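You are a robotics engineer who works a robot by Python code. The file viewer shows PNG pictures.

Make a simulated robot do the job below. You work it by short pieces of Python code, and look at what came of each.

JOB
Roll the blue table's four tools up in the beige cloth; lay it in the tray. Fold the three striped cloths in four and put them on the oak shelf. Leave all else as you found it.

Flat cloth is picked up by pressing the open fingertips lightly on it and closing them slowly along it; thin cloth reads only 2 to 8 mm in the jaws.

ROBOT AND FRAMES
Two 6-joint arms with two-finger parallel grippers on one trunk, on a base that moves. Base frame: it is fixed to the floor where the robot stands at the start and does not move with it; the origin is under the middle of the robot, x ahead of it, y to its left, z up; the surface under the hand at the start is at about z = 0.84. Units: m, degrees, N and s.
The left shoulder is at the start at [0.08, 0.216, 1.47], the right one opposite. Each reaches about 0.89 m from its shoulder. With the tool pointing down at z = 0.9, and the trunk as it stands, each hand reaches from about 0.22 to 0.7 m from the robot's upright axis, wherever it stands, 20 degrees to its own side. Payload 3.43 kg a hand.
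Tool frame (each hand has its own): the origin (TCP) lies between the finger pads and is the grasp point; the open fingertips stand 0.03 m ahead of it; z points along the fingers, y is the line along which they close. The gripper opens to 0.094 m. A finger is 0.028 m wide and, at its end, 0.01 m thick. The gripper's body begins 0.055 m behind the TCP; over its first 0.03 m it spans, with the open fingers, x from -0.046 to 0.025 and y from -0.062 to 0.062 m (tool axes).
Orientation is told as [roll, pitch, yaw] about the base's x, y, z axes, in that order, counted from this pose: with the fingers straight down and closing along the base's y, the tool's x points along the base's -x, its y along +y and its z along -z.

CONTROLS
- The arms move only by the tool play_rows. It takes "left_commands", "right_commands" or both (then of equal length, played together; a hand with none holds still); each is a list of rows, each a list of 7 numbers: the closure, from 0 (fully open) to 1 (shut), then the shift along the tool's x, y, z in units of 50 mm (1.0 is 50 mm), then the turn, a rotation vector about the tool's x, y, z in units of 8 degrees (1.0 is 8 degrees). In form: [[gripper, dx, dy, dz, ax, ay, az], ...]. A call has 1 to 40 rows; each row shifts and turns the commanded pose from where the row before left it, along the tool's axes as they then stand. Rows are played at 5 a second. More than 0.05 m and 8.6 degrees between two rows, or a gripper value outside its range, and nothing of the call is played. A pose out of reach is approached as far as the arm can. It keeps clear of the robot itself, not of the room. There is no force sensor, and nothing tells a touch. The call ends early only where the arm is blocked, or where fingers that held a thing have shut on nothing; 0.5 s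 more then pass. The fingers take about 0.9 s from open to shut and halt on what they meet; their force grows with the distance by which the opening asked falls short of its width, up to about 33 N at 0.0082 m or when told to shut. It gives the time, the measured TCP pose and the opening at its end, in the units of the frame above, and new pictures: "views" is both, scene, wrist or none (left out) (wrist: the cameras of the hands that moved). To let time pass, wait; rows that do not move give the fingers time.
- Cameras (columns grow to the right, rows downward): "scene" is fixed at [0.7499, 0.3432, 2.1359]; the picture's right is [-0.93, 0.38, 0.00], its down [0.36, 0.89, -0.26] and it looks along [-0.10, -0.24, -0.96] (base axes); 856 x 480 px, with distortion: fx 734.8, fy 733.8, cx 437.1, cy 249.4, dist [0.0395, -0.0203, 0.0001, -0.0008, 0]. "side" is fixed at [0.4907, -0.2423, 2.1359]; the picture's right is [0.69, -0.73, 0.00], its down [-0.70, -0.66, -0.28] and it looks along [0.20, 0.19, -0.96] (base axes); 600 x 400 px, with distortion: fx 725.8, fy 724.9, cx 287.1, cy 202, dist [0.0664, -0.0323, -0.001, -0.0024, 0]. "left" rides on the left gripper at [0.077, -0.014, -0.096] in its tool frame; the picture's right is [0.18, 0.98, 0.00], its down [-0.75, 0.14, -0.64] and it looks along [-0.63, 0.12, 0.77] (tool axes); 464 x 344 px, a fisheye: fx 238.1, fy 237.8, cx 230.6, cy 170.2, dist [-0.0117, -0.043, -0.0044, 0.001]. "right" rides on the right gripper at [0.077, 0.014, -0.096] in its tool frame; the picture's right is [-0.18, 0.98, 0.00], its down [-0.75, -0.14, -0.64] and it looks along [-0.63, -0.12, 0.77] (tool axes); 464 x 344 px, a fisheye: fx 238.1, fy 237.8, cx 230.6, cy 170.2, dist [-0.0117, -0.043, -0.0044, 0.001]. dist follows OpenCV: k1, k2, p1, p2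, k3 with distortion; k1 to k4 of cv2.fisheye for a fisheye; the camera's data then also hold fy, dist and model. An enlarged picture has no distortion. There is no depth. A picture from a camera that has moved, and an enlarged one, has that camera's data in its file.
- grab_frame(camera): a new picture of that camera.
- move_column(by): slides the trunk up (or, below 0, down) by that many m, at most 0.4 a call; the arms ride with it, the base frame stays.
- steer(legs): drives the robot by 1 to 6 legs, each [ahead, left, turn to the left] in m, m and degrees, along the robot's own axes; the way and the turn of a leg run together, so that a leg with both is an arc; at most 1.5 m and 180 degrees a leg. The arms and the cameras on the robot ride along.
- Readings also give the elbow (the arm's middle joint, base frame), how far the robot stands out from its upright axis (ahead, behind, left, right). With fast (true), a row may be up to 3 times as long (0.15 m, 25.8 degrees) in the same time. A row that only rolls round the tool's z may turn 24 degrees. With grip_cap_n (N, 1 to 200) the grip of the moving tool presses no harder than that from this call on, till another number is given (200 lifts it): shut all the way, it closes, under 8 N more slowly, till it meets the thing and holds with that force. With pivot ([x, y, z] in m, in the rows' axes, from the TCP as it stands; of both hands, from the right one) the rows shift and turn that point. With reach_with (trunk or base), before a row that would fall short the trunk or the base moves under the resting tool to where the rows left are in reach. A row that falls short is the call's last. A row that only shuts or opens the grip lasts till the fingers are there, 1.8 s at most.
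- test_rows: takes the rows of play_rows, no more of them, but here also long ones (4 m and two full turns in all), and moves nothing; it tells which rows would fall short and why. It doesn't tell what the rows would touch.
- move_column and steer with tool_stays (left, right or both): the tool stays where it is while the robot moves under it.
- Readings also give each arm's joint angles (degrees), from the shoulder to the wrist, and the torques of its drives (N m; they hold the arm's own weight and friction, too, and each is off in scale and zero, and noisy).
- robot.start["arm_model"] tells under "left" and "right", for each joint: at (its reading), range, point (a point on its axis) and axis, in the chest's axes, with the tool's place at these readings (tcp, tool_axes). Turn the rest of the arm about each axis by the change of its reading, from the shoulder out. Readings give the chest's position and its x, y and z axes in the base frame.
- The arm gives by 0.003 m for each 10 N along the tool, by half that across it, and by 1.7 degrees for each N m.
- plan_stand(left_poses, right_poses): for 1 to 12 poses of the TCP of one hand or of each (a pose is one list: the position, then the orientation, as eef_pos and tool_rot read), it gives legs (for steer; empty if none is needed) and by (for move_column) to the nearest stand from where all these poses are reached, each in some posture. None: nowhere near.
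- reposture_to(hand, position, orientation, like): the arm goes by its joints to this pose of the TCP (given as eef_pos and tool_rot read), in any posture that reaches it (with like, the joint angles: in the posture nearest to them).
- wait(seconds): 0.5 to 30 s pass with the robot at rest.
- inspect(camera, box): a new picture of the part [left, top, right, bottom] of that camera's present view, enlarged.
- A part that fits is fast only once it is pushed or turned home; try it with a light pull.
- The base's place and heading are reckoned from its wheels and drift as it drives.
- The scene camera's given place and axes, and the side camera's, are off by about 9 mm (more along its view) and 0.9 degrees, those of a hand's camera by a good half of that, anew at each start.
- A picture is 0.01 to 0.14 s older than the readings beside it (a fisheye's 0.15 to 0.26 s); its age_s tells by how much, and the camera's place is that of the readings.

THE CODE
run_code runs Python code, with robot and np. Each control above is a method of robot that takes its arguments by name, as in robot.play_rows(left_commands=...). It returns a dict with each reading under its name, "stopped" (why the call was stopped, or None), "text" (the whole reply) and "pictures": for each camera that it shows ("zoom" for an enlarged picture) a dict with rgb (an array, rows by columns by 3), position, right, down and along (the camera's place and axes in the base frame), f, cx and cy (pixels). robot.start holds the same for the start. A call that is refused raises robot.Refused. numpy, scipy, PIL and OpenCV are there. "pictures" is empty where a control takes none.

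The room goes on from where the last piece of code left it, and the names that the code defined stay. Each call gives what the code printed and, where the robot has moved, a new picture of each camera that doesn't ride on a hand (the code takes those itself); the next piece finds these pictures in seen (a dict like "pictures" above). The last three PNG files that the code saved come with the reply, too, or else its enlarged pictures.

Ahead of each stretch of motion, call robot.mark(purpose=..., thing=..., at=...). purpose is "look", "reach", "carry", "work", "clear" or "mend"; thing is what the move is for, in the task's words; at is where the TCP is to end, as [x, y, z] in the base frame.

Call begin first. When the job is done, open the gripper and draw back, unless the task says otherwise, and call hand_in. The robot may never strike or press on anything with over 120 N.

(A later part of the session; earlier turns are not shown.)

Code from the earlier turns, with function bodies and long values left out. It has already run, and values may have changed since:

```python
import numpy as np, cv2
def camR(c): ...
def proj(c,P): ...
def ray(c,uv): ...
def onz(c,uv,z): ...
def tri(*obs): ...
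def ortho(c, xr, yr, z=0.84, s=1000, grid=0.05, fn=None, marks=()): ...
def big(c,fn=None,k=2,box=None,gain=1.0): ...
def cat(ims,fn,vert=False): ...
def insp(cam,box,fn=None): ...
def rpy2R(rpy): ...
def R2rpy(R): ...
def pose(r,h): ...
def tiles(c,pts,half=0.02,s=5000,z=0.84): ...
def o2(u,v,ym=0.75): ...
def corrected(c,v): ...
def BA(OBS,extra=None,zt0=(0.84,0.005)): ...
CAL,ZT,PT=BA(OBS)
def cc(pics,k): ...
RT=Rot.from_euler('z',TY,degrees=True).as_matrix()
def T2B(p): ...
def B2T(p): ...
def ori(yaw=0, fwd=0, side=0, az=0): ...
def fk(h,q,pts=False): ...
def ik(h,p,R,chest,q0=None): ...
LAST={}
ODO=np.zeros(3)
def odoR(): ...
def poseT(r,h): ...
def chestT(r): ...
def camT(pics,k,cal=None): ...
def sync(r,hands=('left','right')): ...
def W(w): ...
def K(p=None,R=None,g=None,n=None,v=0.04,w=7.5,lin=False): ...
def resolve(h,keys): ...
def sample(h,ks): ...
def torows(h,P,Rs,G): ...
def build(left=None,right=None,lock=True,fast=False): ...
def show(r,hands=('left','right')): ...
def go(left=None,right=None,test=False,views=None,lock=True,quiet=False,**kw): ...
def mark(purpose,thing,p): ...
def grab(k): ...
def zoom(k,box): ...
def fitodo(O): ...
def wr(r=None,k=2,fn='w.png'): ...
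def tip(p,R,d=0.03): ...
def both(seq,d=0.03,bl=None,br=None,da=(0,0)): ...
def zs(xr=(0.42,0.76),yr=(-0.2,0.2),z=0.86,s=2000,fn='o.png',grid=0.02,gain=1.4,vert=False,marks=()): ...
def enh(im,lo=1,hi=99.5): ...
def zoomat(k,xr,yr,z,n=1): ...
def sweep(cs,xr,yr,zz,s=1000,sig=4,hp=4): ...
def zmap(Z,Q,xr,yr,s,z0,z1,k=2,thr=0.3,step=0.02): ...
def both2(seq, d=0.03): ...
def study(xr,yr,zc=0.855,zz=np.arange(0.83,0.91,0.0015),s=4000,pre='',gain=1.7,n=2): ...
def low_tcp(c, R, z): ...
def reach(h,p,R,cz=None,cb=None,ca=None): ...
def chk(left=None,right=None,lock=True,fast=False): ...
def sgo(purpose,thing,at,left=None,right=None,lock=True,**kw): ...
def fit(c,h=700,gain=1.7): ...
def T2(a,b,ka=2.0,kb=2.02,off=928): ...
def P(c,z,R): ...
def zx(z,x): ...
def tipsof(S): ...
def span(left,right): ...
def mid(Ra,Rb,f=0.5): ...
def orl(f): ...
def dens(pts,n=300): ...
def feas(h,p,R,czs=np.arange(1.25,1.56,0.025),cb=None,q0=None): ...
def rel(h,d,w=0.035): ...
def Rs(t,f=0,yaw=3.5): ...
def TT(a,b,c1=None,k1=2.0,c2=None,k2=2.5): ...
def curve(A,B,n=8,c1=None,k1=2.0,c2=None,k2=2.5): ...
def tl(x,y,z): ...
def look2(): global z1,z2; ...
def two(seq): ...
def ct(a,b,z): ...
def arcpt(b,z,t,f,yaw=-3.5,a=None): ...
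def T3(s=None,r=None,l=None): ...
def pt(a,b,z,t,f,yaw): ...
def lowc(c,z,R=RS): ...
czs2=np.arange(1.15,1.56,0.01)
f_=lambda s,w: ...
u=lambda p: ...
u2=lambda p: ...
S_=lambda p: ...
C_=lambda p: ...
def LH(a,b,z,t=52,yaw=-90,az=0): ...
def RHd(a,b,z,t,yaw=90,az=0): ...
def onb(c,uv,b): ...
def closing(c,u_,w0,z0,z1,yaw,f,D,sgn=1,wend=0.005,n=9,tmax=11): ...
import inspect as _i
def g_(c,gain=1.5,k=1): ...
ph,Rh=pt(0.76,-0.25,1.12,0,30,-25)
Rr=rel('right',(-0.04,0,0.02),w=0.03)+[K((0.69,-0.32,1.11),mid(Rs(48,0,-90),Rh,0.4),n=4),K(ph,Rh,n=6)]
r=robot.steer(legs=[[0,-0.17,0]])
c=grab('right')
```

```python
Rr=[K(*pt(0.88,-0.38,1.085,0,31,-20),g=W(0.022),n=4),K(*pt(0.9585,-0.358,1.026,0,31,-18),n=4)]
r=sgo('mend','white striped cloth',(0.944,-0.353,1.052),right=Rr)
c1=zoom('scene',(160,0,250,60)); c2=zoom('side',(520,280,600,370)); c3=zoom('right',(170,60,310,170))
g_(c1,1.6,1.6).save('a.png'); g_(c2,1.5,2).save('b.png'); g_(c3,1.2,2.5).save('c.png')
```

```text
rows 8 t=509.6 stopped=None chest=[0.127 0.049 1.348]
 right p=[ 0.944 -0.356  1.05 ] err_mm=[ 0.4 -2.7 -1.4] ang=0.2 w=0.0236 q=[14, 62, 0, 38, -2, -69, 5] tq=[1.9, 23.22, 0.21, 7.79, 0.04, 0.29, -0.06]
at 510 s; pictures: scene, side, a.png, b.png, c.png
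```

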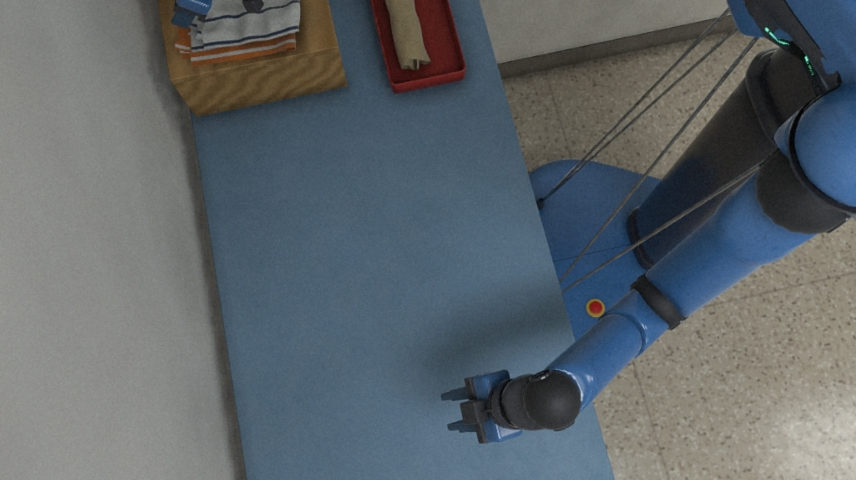

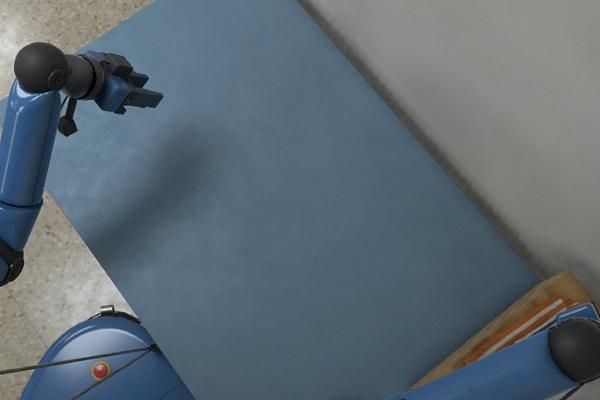

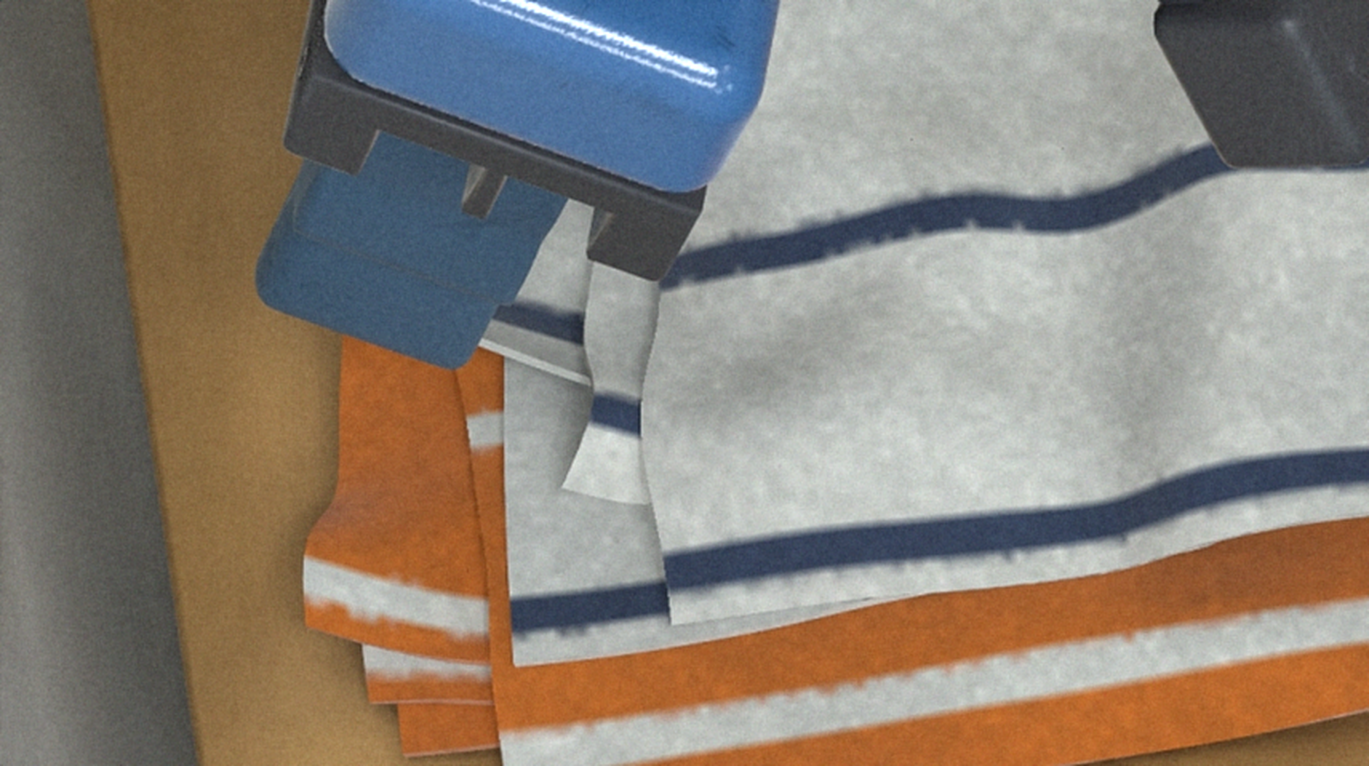

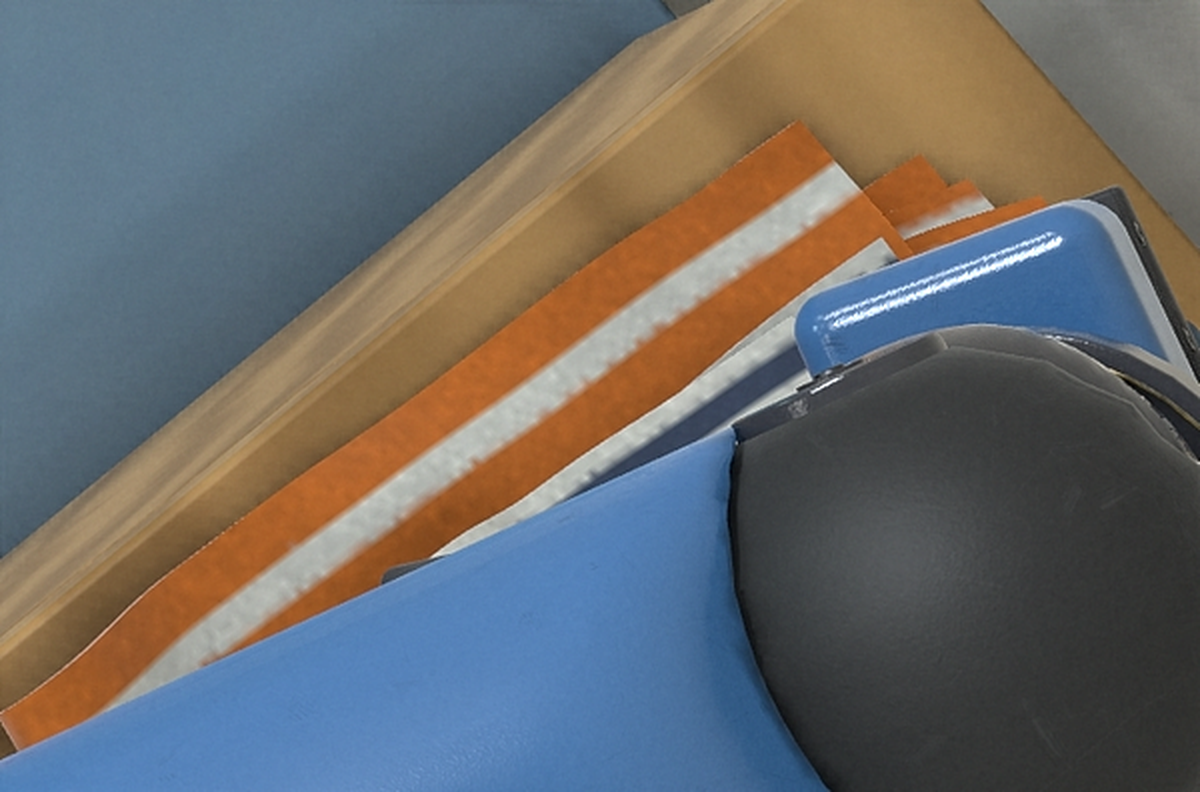

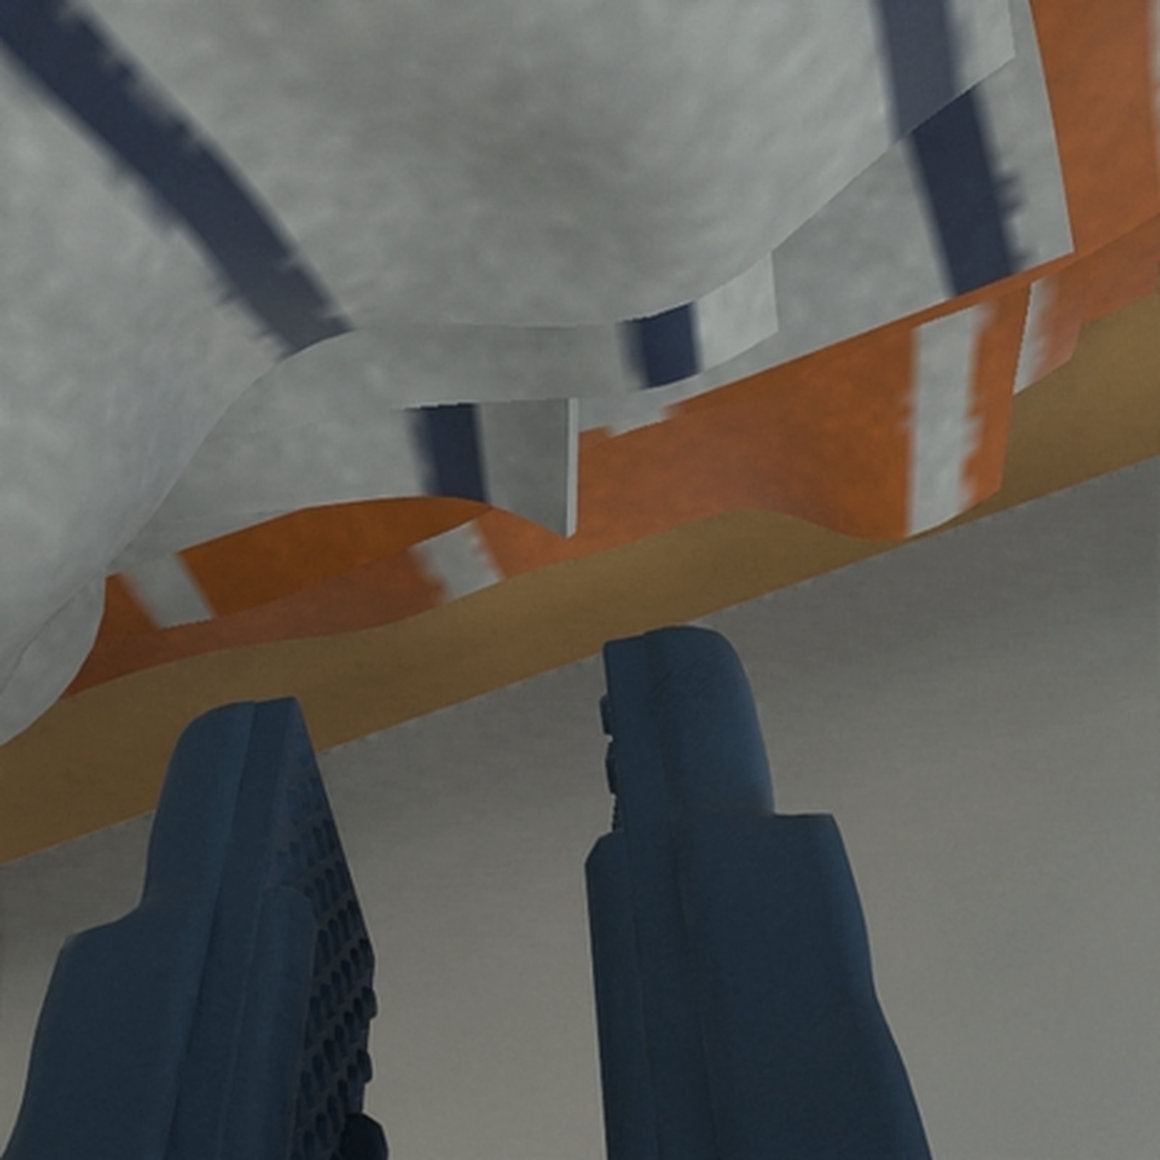

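```python
for nm,p1,p2 in [('L2',(478,340),(570,537)),('L2 under L3',(588,383),(573,400)),('L3',(563,488),(777,331)),('L1',(514,665),(1073,250)),('L4',(672,625),(1013,56)),('Lfinger',(465,365),(715,632)),('orange stripe',(470,447),(610,436))]:
    print(nm, TT(p1,p2,c1,1.6,c3,2.5)[0]-[0,0,0.003], TT(p1,p2,c1,1.6,c3,2.5)[1])
p,R=poseT(r,'right'); w=r['right_width']
for s in (1,-1):
    for o in (0,0.01):
        q=p+R@np.array([0.014,s*(w/2+o),0.03]); print(s,o,np.round(q,4),proj(c3,[q])[0]*2.5,proj(c1,[q])[0]*1.6)
```

```text
L2 [ 0.951 -0.346  1.009] 0.0007
L2 under L3 [ 0.938 -0.339  1.007] 0.0004
L3 [ 0.945 -0.325  1.003] 0.0001
L1 [ 0.957 -0.305  0.996] 0.0002
L4 [ 0.934 -0.305  0.998] 0.0005
Lfinger [ 0.951 -0.335  1.021] 0.0001
orange stripe [ 0.959 -0.343  0.993] 0.0012
1 0 [ 0.951 -0.346  1.017] [581.411 636.232] [459.113 312.054]
1 0.01 [ 0.954 -0.336  1.017] [709.252 614.311] [446.385 376.505]
-1 0 [ 0.944 -0.368  1.017] [288.177 686.513] [488.946 160.993]
-1 0.01 [ 0.941 -0.378  1.017] [167.385 707.226] [501.5    97.423]
at 510 s; pictures: none, as the robot has not moved
```

```python
sync(r)
r=sgo('mend','white striped cloth',(0.943,-0.348,1.032),right=[K(*pt(0.9575,-0.3525,1.017,0,31,-18),n=1,lin=True),K(*pt(0.957,-0.352,1.006,0,31,-18),n=2,lin=True)])
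c1=zoom('scene',(160,0,250,60)); c3=zoom('right',(170,60,310,170))
g_(c1,1.6,1.6).save('a.png'); g_(c3,1.2,2.5).save('c.png')
```

```text
rows 3 t=510.5 stopped=None chest=[0.127 0.049 1.348]
 right p=[ 0.941 -0.347  1.032] err_mm=[-1.   0.  -0.1] ang=0.4 w=0.0236 q=[13, 60, 0, 38, -2, -68, 5] tq=[1.23, 23.17, 0.23, 7.92, -0.02, 0.35, -0.05]
at 510 s; pictures: scene, side, a.png, c.png
```

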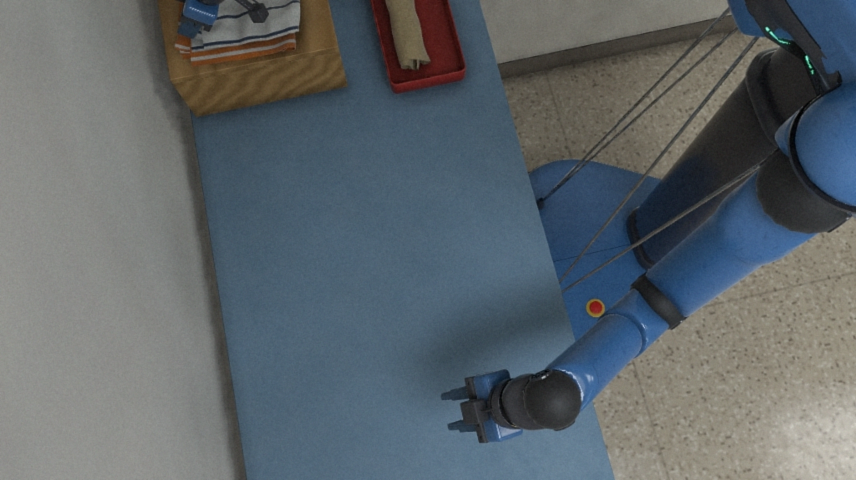

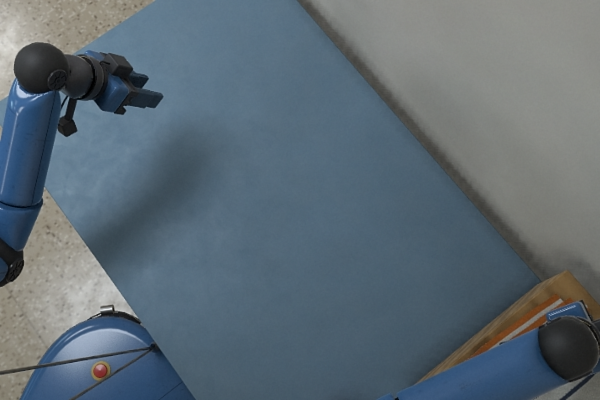

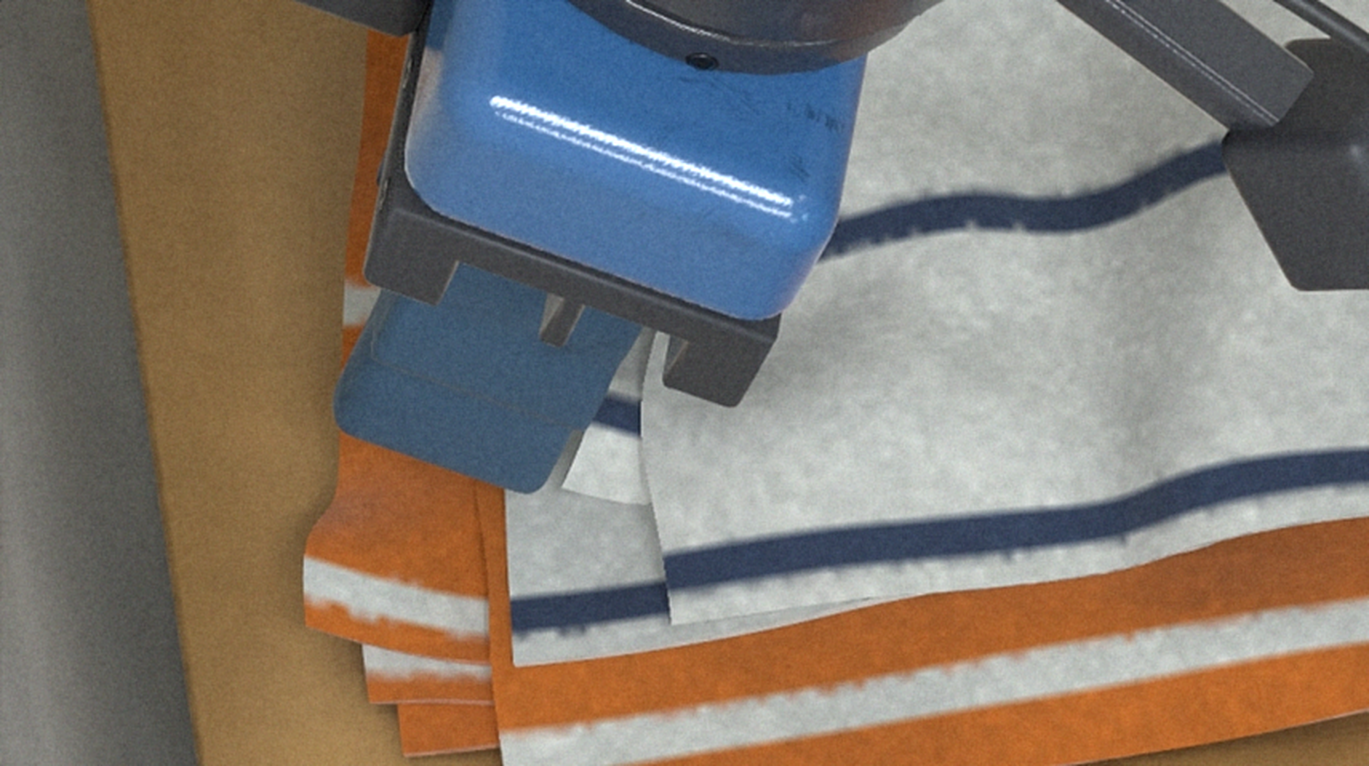

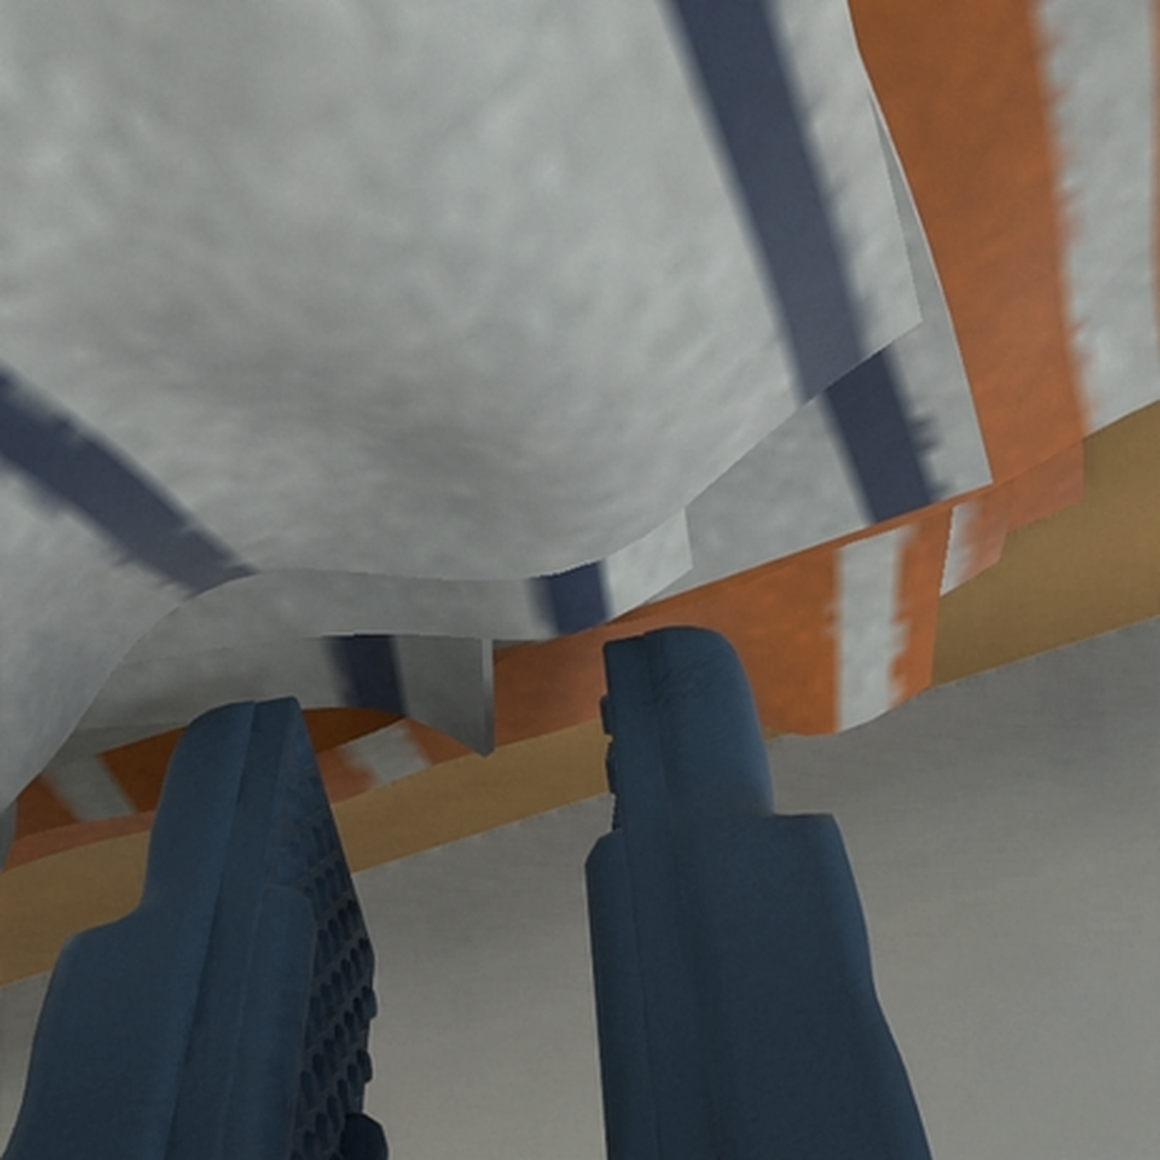

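```python
r=sgo('mend','white striped cloth',(0.942,-0.347,1.031),right=[K(*pt(0.9565,-0.3515,1.005,0,31,-18),g=1,n=4,lin=True),K(n=2)])
c1=zoom('scene',(160,0,250,60)); c3=zoom('right',(170,60,310,170))
g_(c1,1.6,1.6).save('a.png'); g_(c3,1.2,2.5).save('c.png')
```

```text
rows 6 t=512.4 stopped=None chest=[0.127 0.049 1.348]
 right p=[ 0.942 -0.347  1.031] err_mm=[-0.2 -0.2  0.4] ang=0.4 w=0.0018 q=[13, 60, 0, 38, -2, -68, 5] tq=[1.4, 23.04, 0.3, 7.4, 0.02, 0.36, -0.04]
at 512 s; pictures: scene, side, a.png, c.png
```

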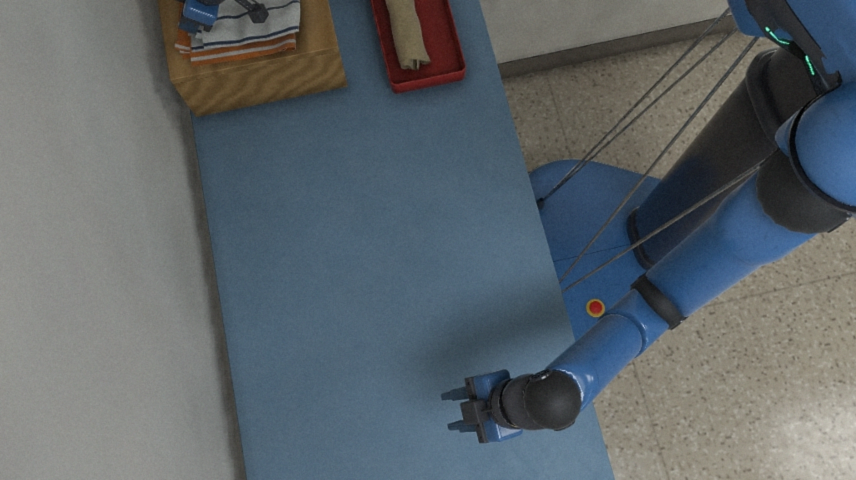

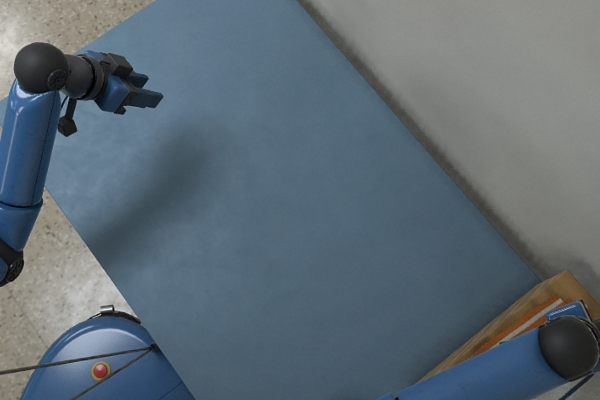

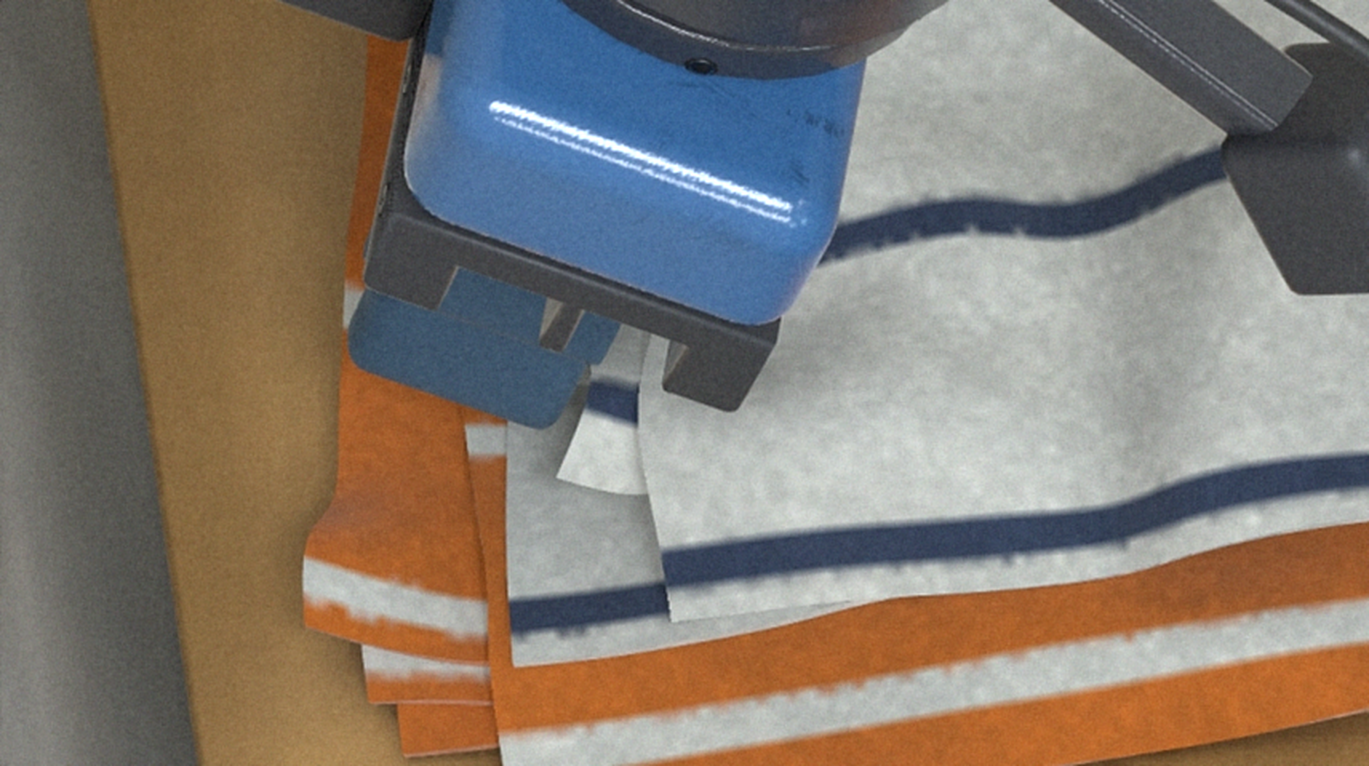

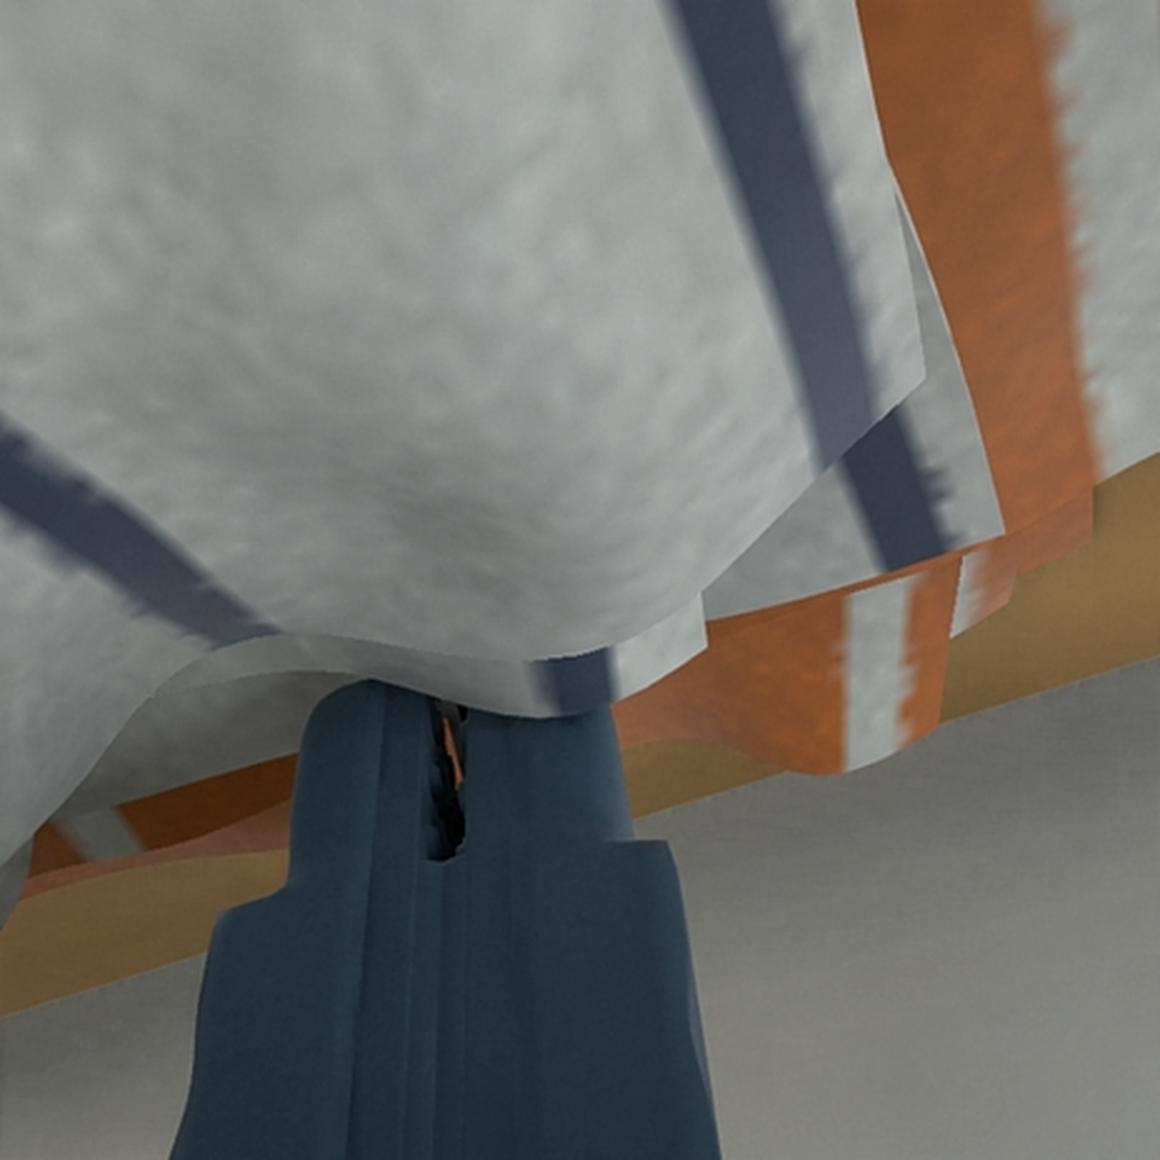

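```python
r=sgo('mend','white striped cloth',(0.945,-0.307,1.034),right=[K(*pt(0.9595,-0.342,1.008,-3,31,-17),n=2,lin=True),K(*pt(0.961,-0.318,1.009,-12,31,-14),n=4,lin=True)])
c1=zoom('scene',(160,0,250,60)); c3=zoom('right',(120,30,330,180))
g_(c1,1.6,1.6).save('a.png'); g_(c3,1.2,2.5).save('c.png')
```

```text
rows 6 t=514.0 stopped=None chest=[0.127 0.049 1.348]
 right p=[ 0.947 -0.309  1.034] err_mm=[-0.7  0.4  0.3] ang=0.2 w=0.0018 q=[7, 60, 0, 39, -14, -69, 5] tq=[1.27, 23.18, 0.29, 7.57, -0.28, 0.44, 0.0]
at 514 s; pictures: scene, side, a.png, c.png
```

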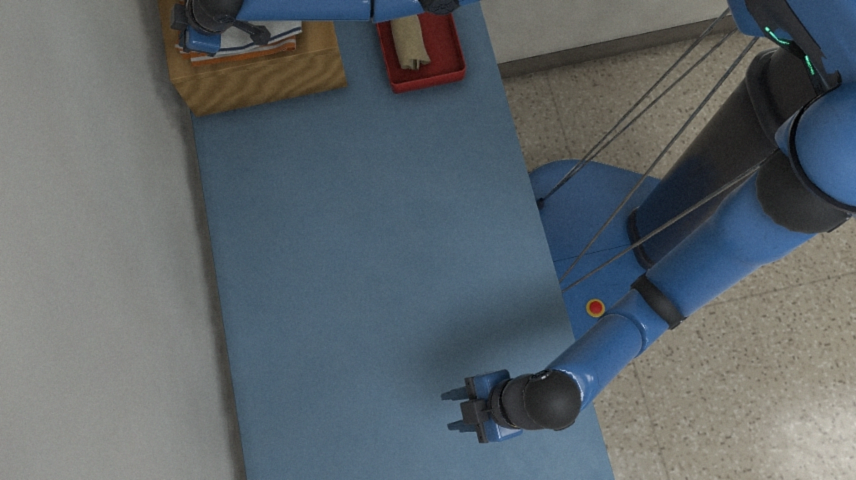

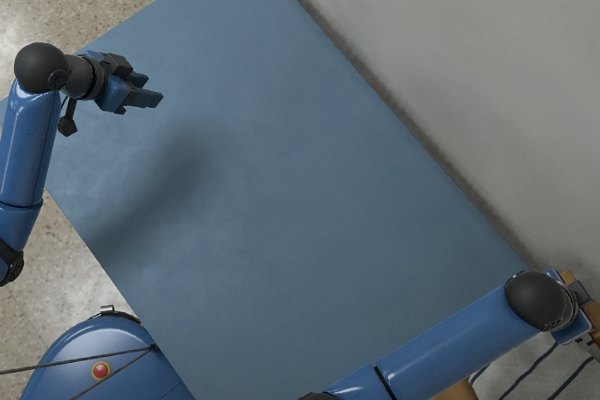

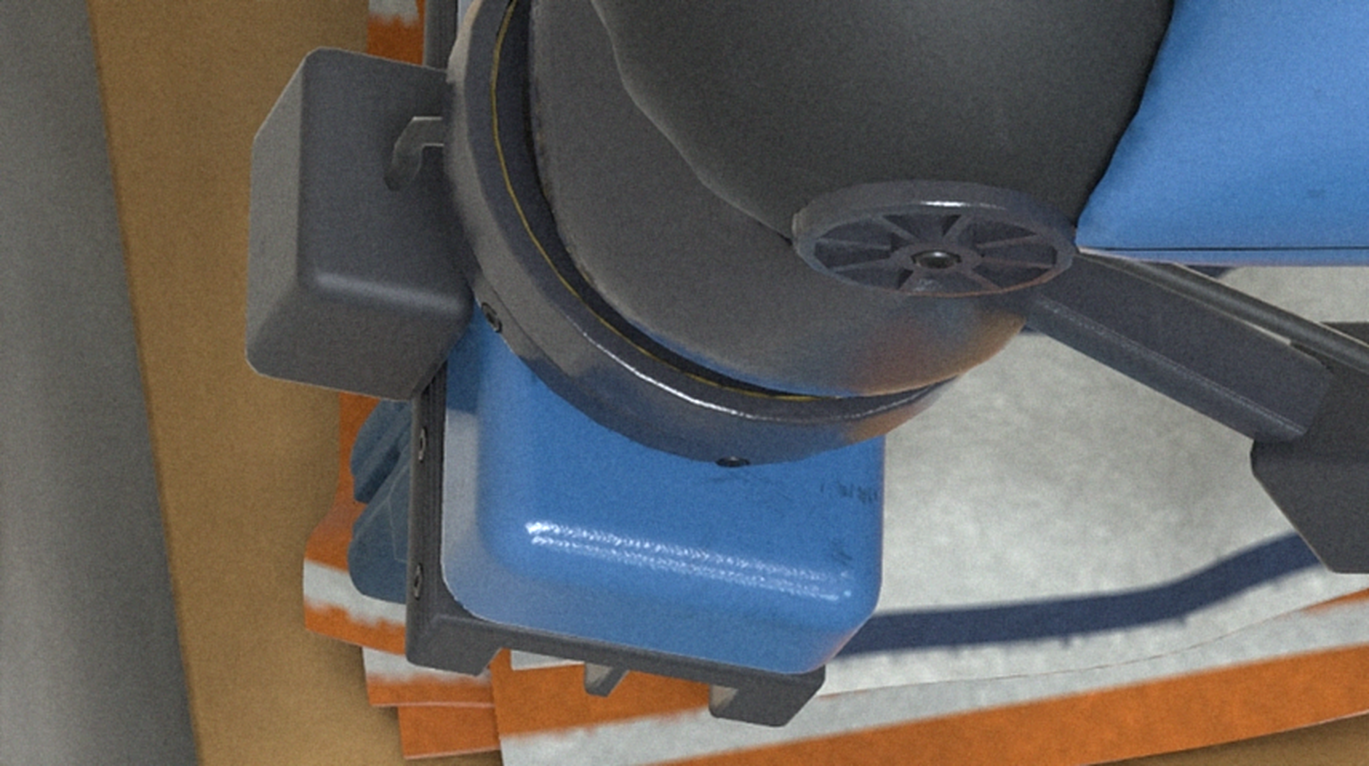

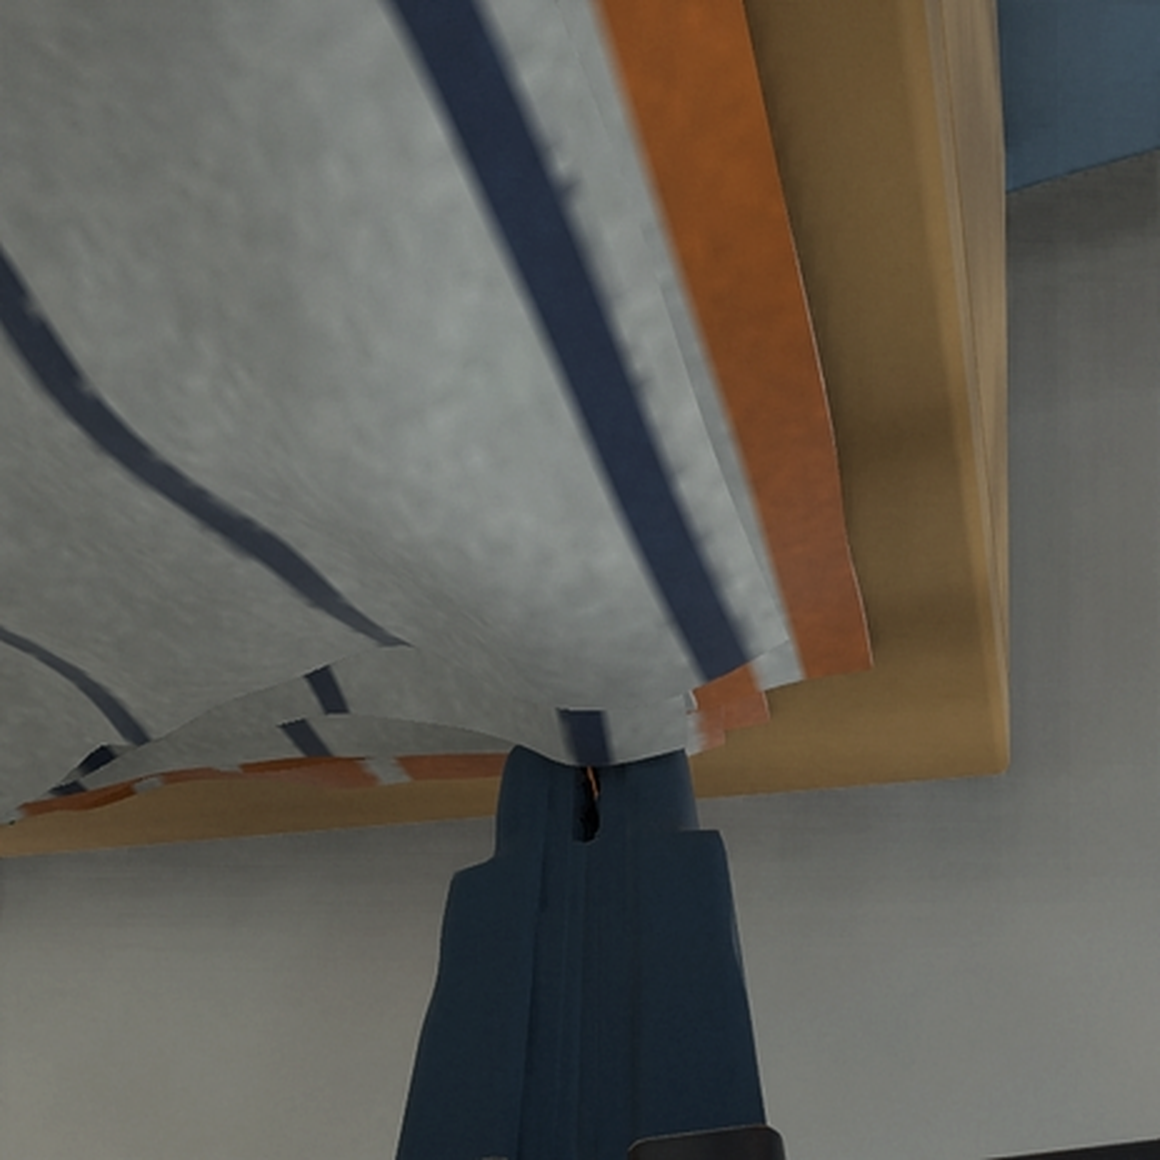

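```python
pe,Re=pt(0.74,-0.42,1.19,0,42,-25)
feas('right',pe,Re,czs=czs2)
Rr=[K(*pt(0.962,-0.316,1.009,-12,31,-14),g=W(0.016),n=3,lin=True),K(*pt(0.966,-0.312,1.03,-12,32,-14),n=2,lin=True),K(*pt(0.92,-0.335,1.10,-7,35,-17),g=W(0.05),n=3),K(pe,Re,g=0,n=6)]
Ll=[K(n=8),K(g=0,n=6)]
r=sgo('clear','white striped cloth',pe,right=Rr,left=Ll)
zs((0.72,1.02),(-0.47,-0.25),z=0.998,s=3000,grid=0.02,fn='o.png',gain=1.2)
c=grab('right'); g_(c,1.2,3).save('w.png')
cat([ortho(c,(0.70,1.02),(-0.64,-0.25),z=1.0,s=3000,grid=0.02)],'p.png')
```

```text
right [ 0.722 -0.412  1.212] (np.float64(1.34), np.float64(1.56))
rows 14 t=518.5 stopped=None chest=[0.127 0.049 1.348]
 left p=[0.643 0.403 1.   ] err_mm=[-0.9 -0.6  0.9] ang=0.1 w=0.0936 q=[27, 10, 0, 120, 21, -102, -15] tq=[0.08, 12.89, -0.05, 6.65, 0.41, 0.3, 0.03]
 right p=[ 0.721 -0.413  1.212] err_mm=[-0.5 -1.8 -0.2] ang=0.4 w=0.0940 q=[26, 40, 0, 114, 1, -112, 0] tq=[1.5, 17.62, 0.36, 4.93, 0.02, 0.59, -0.05]
at 518 s; pictures: scene, side, o.png, w.png, p.png
```

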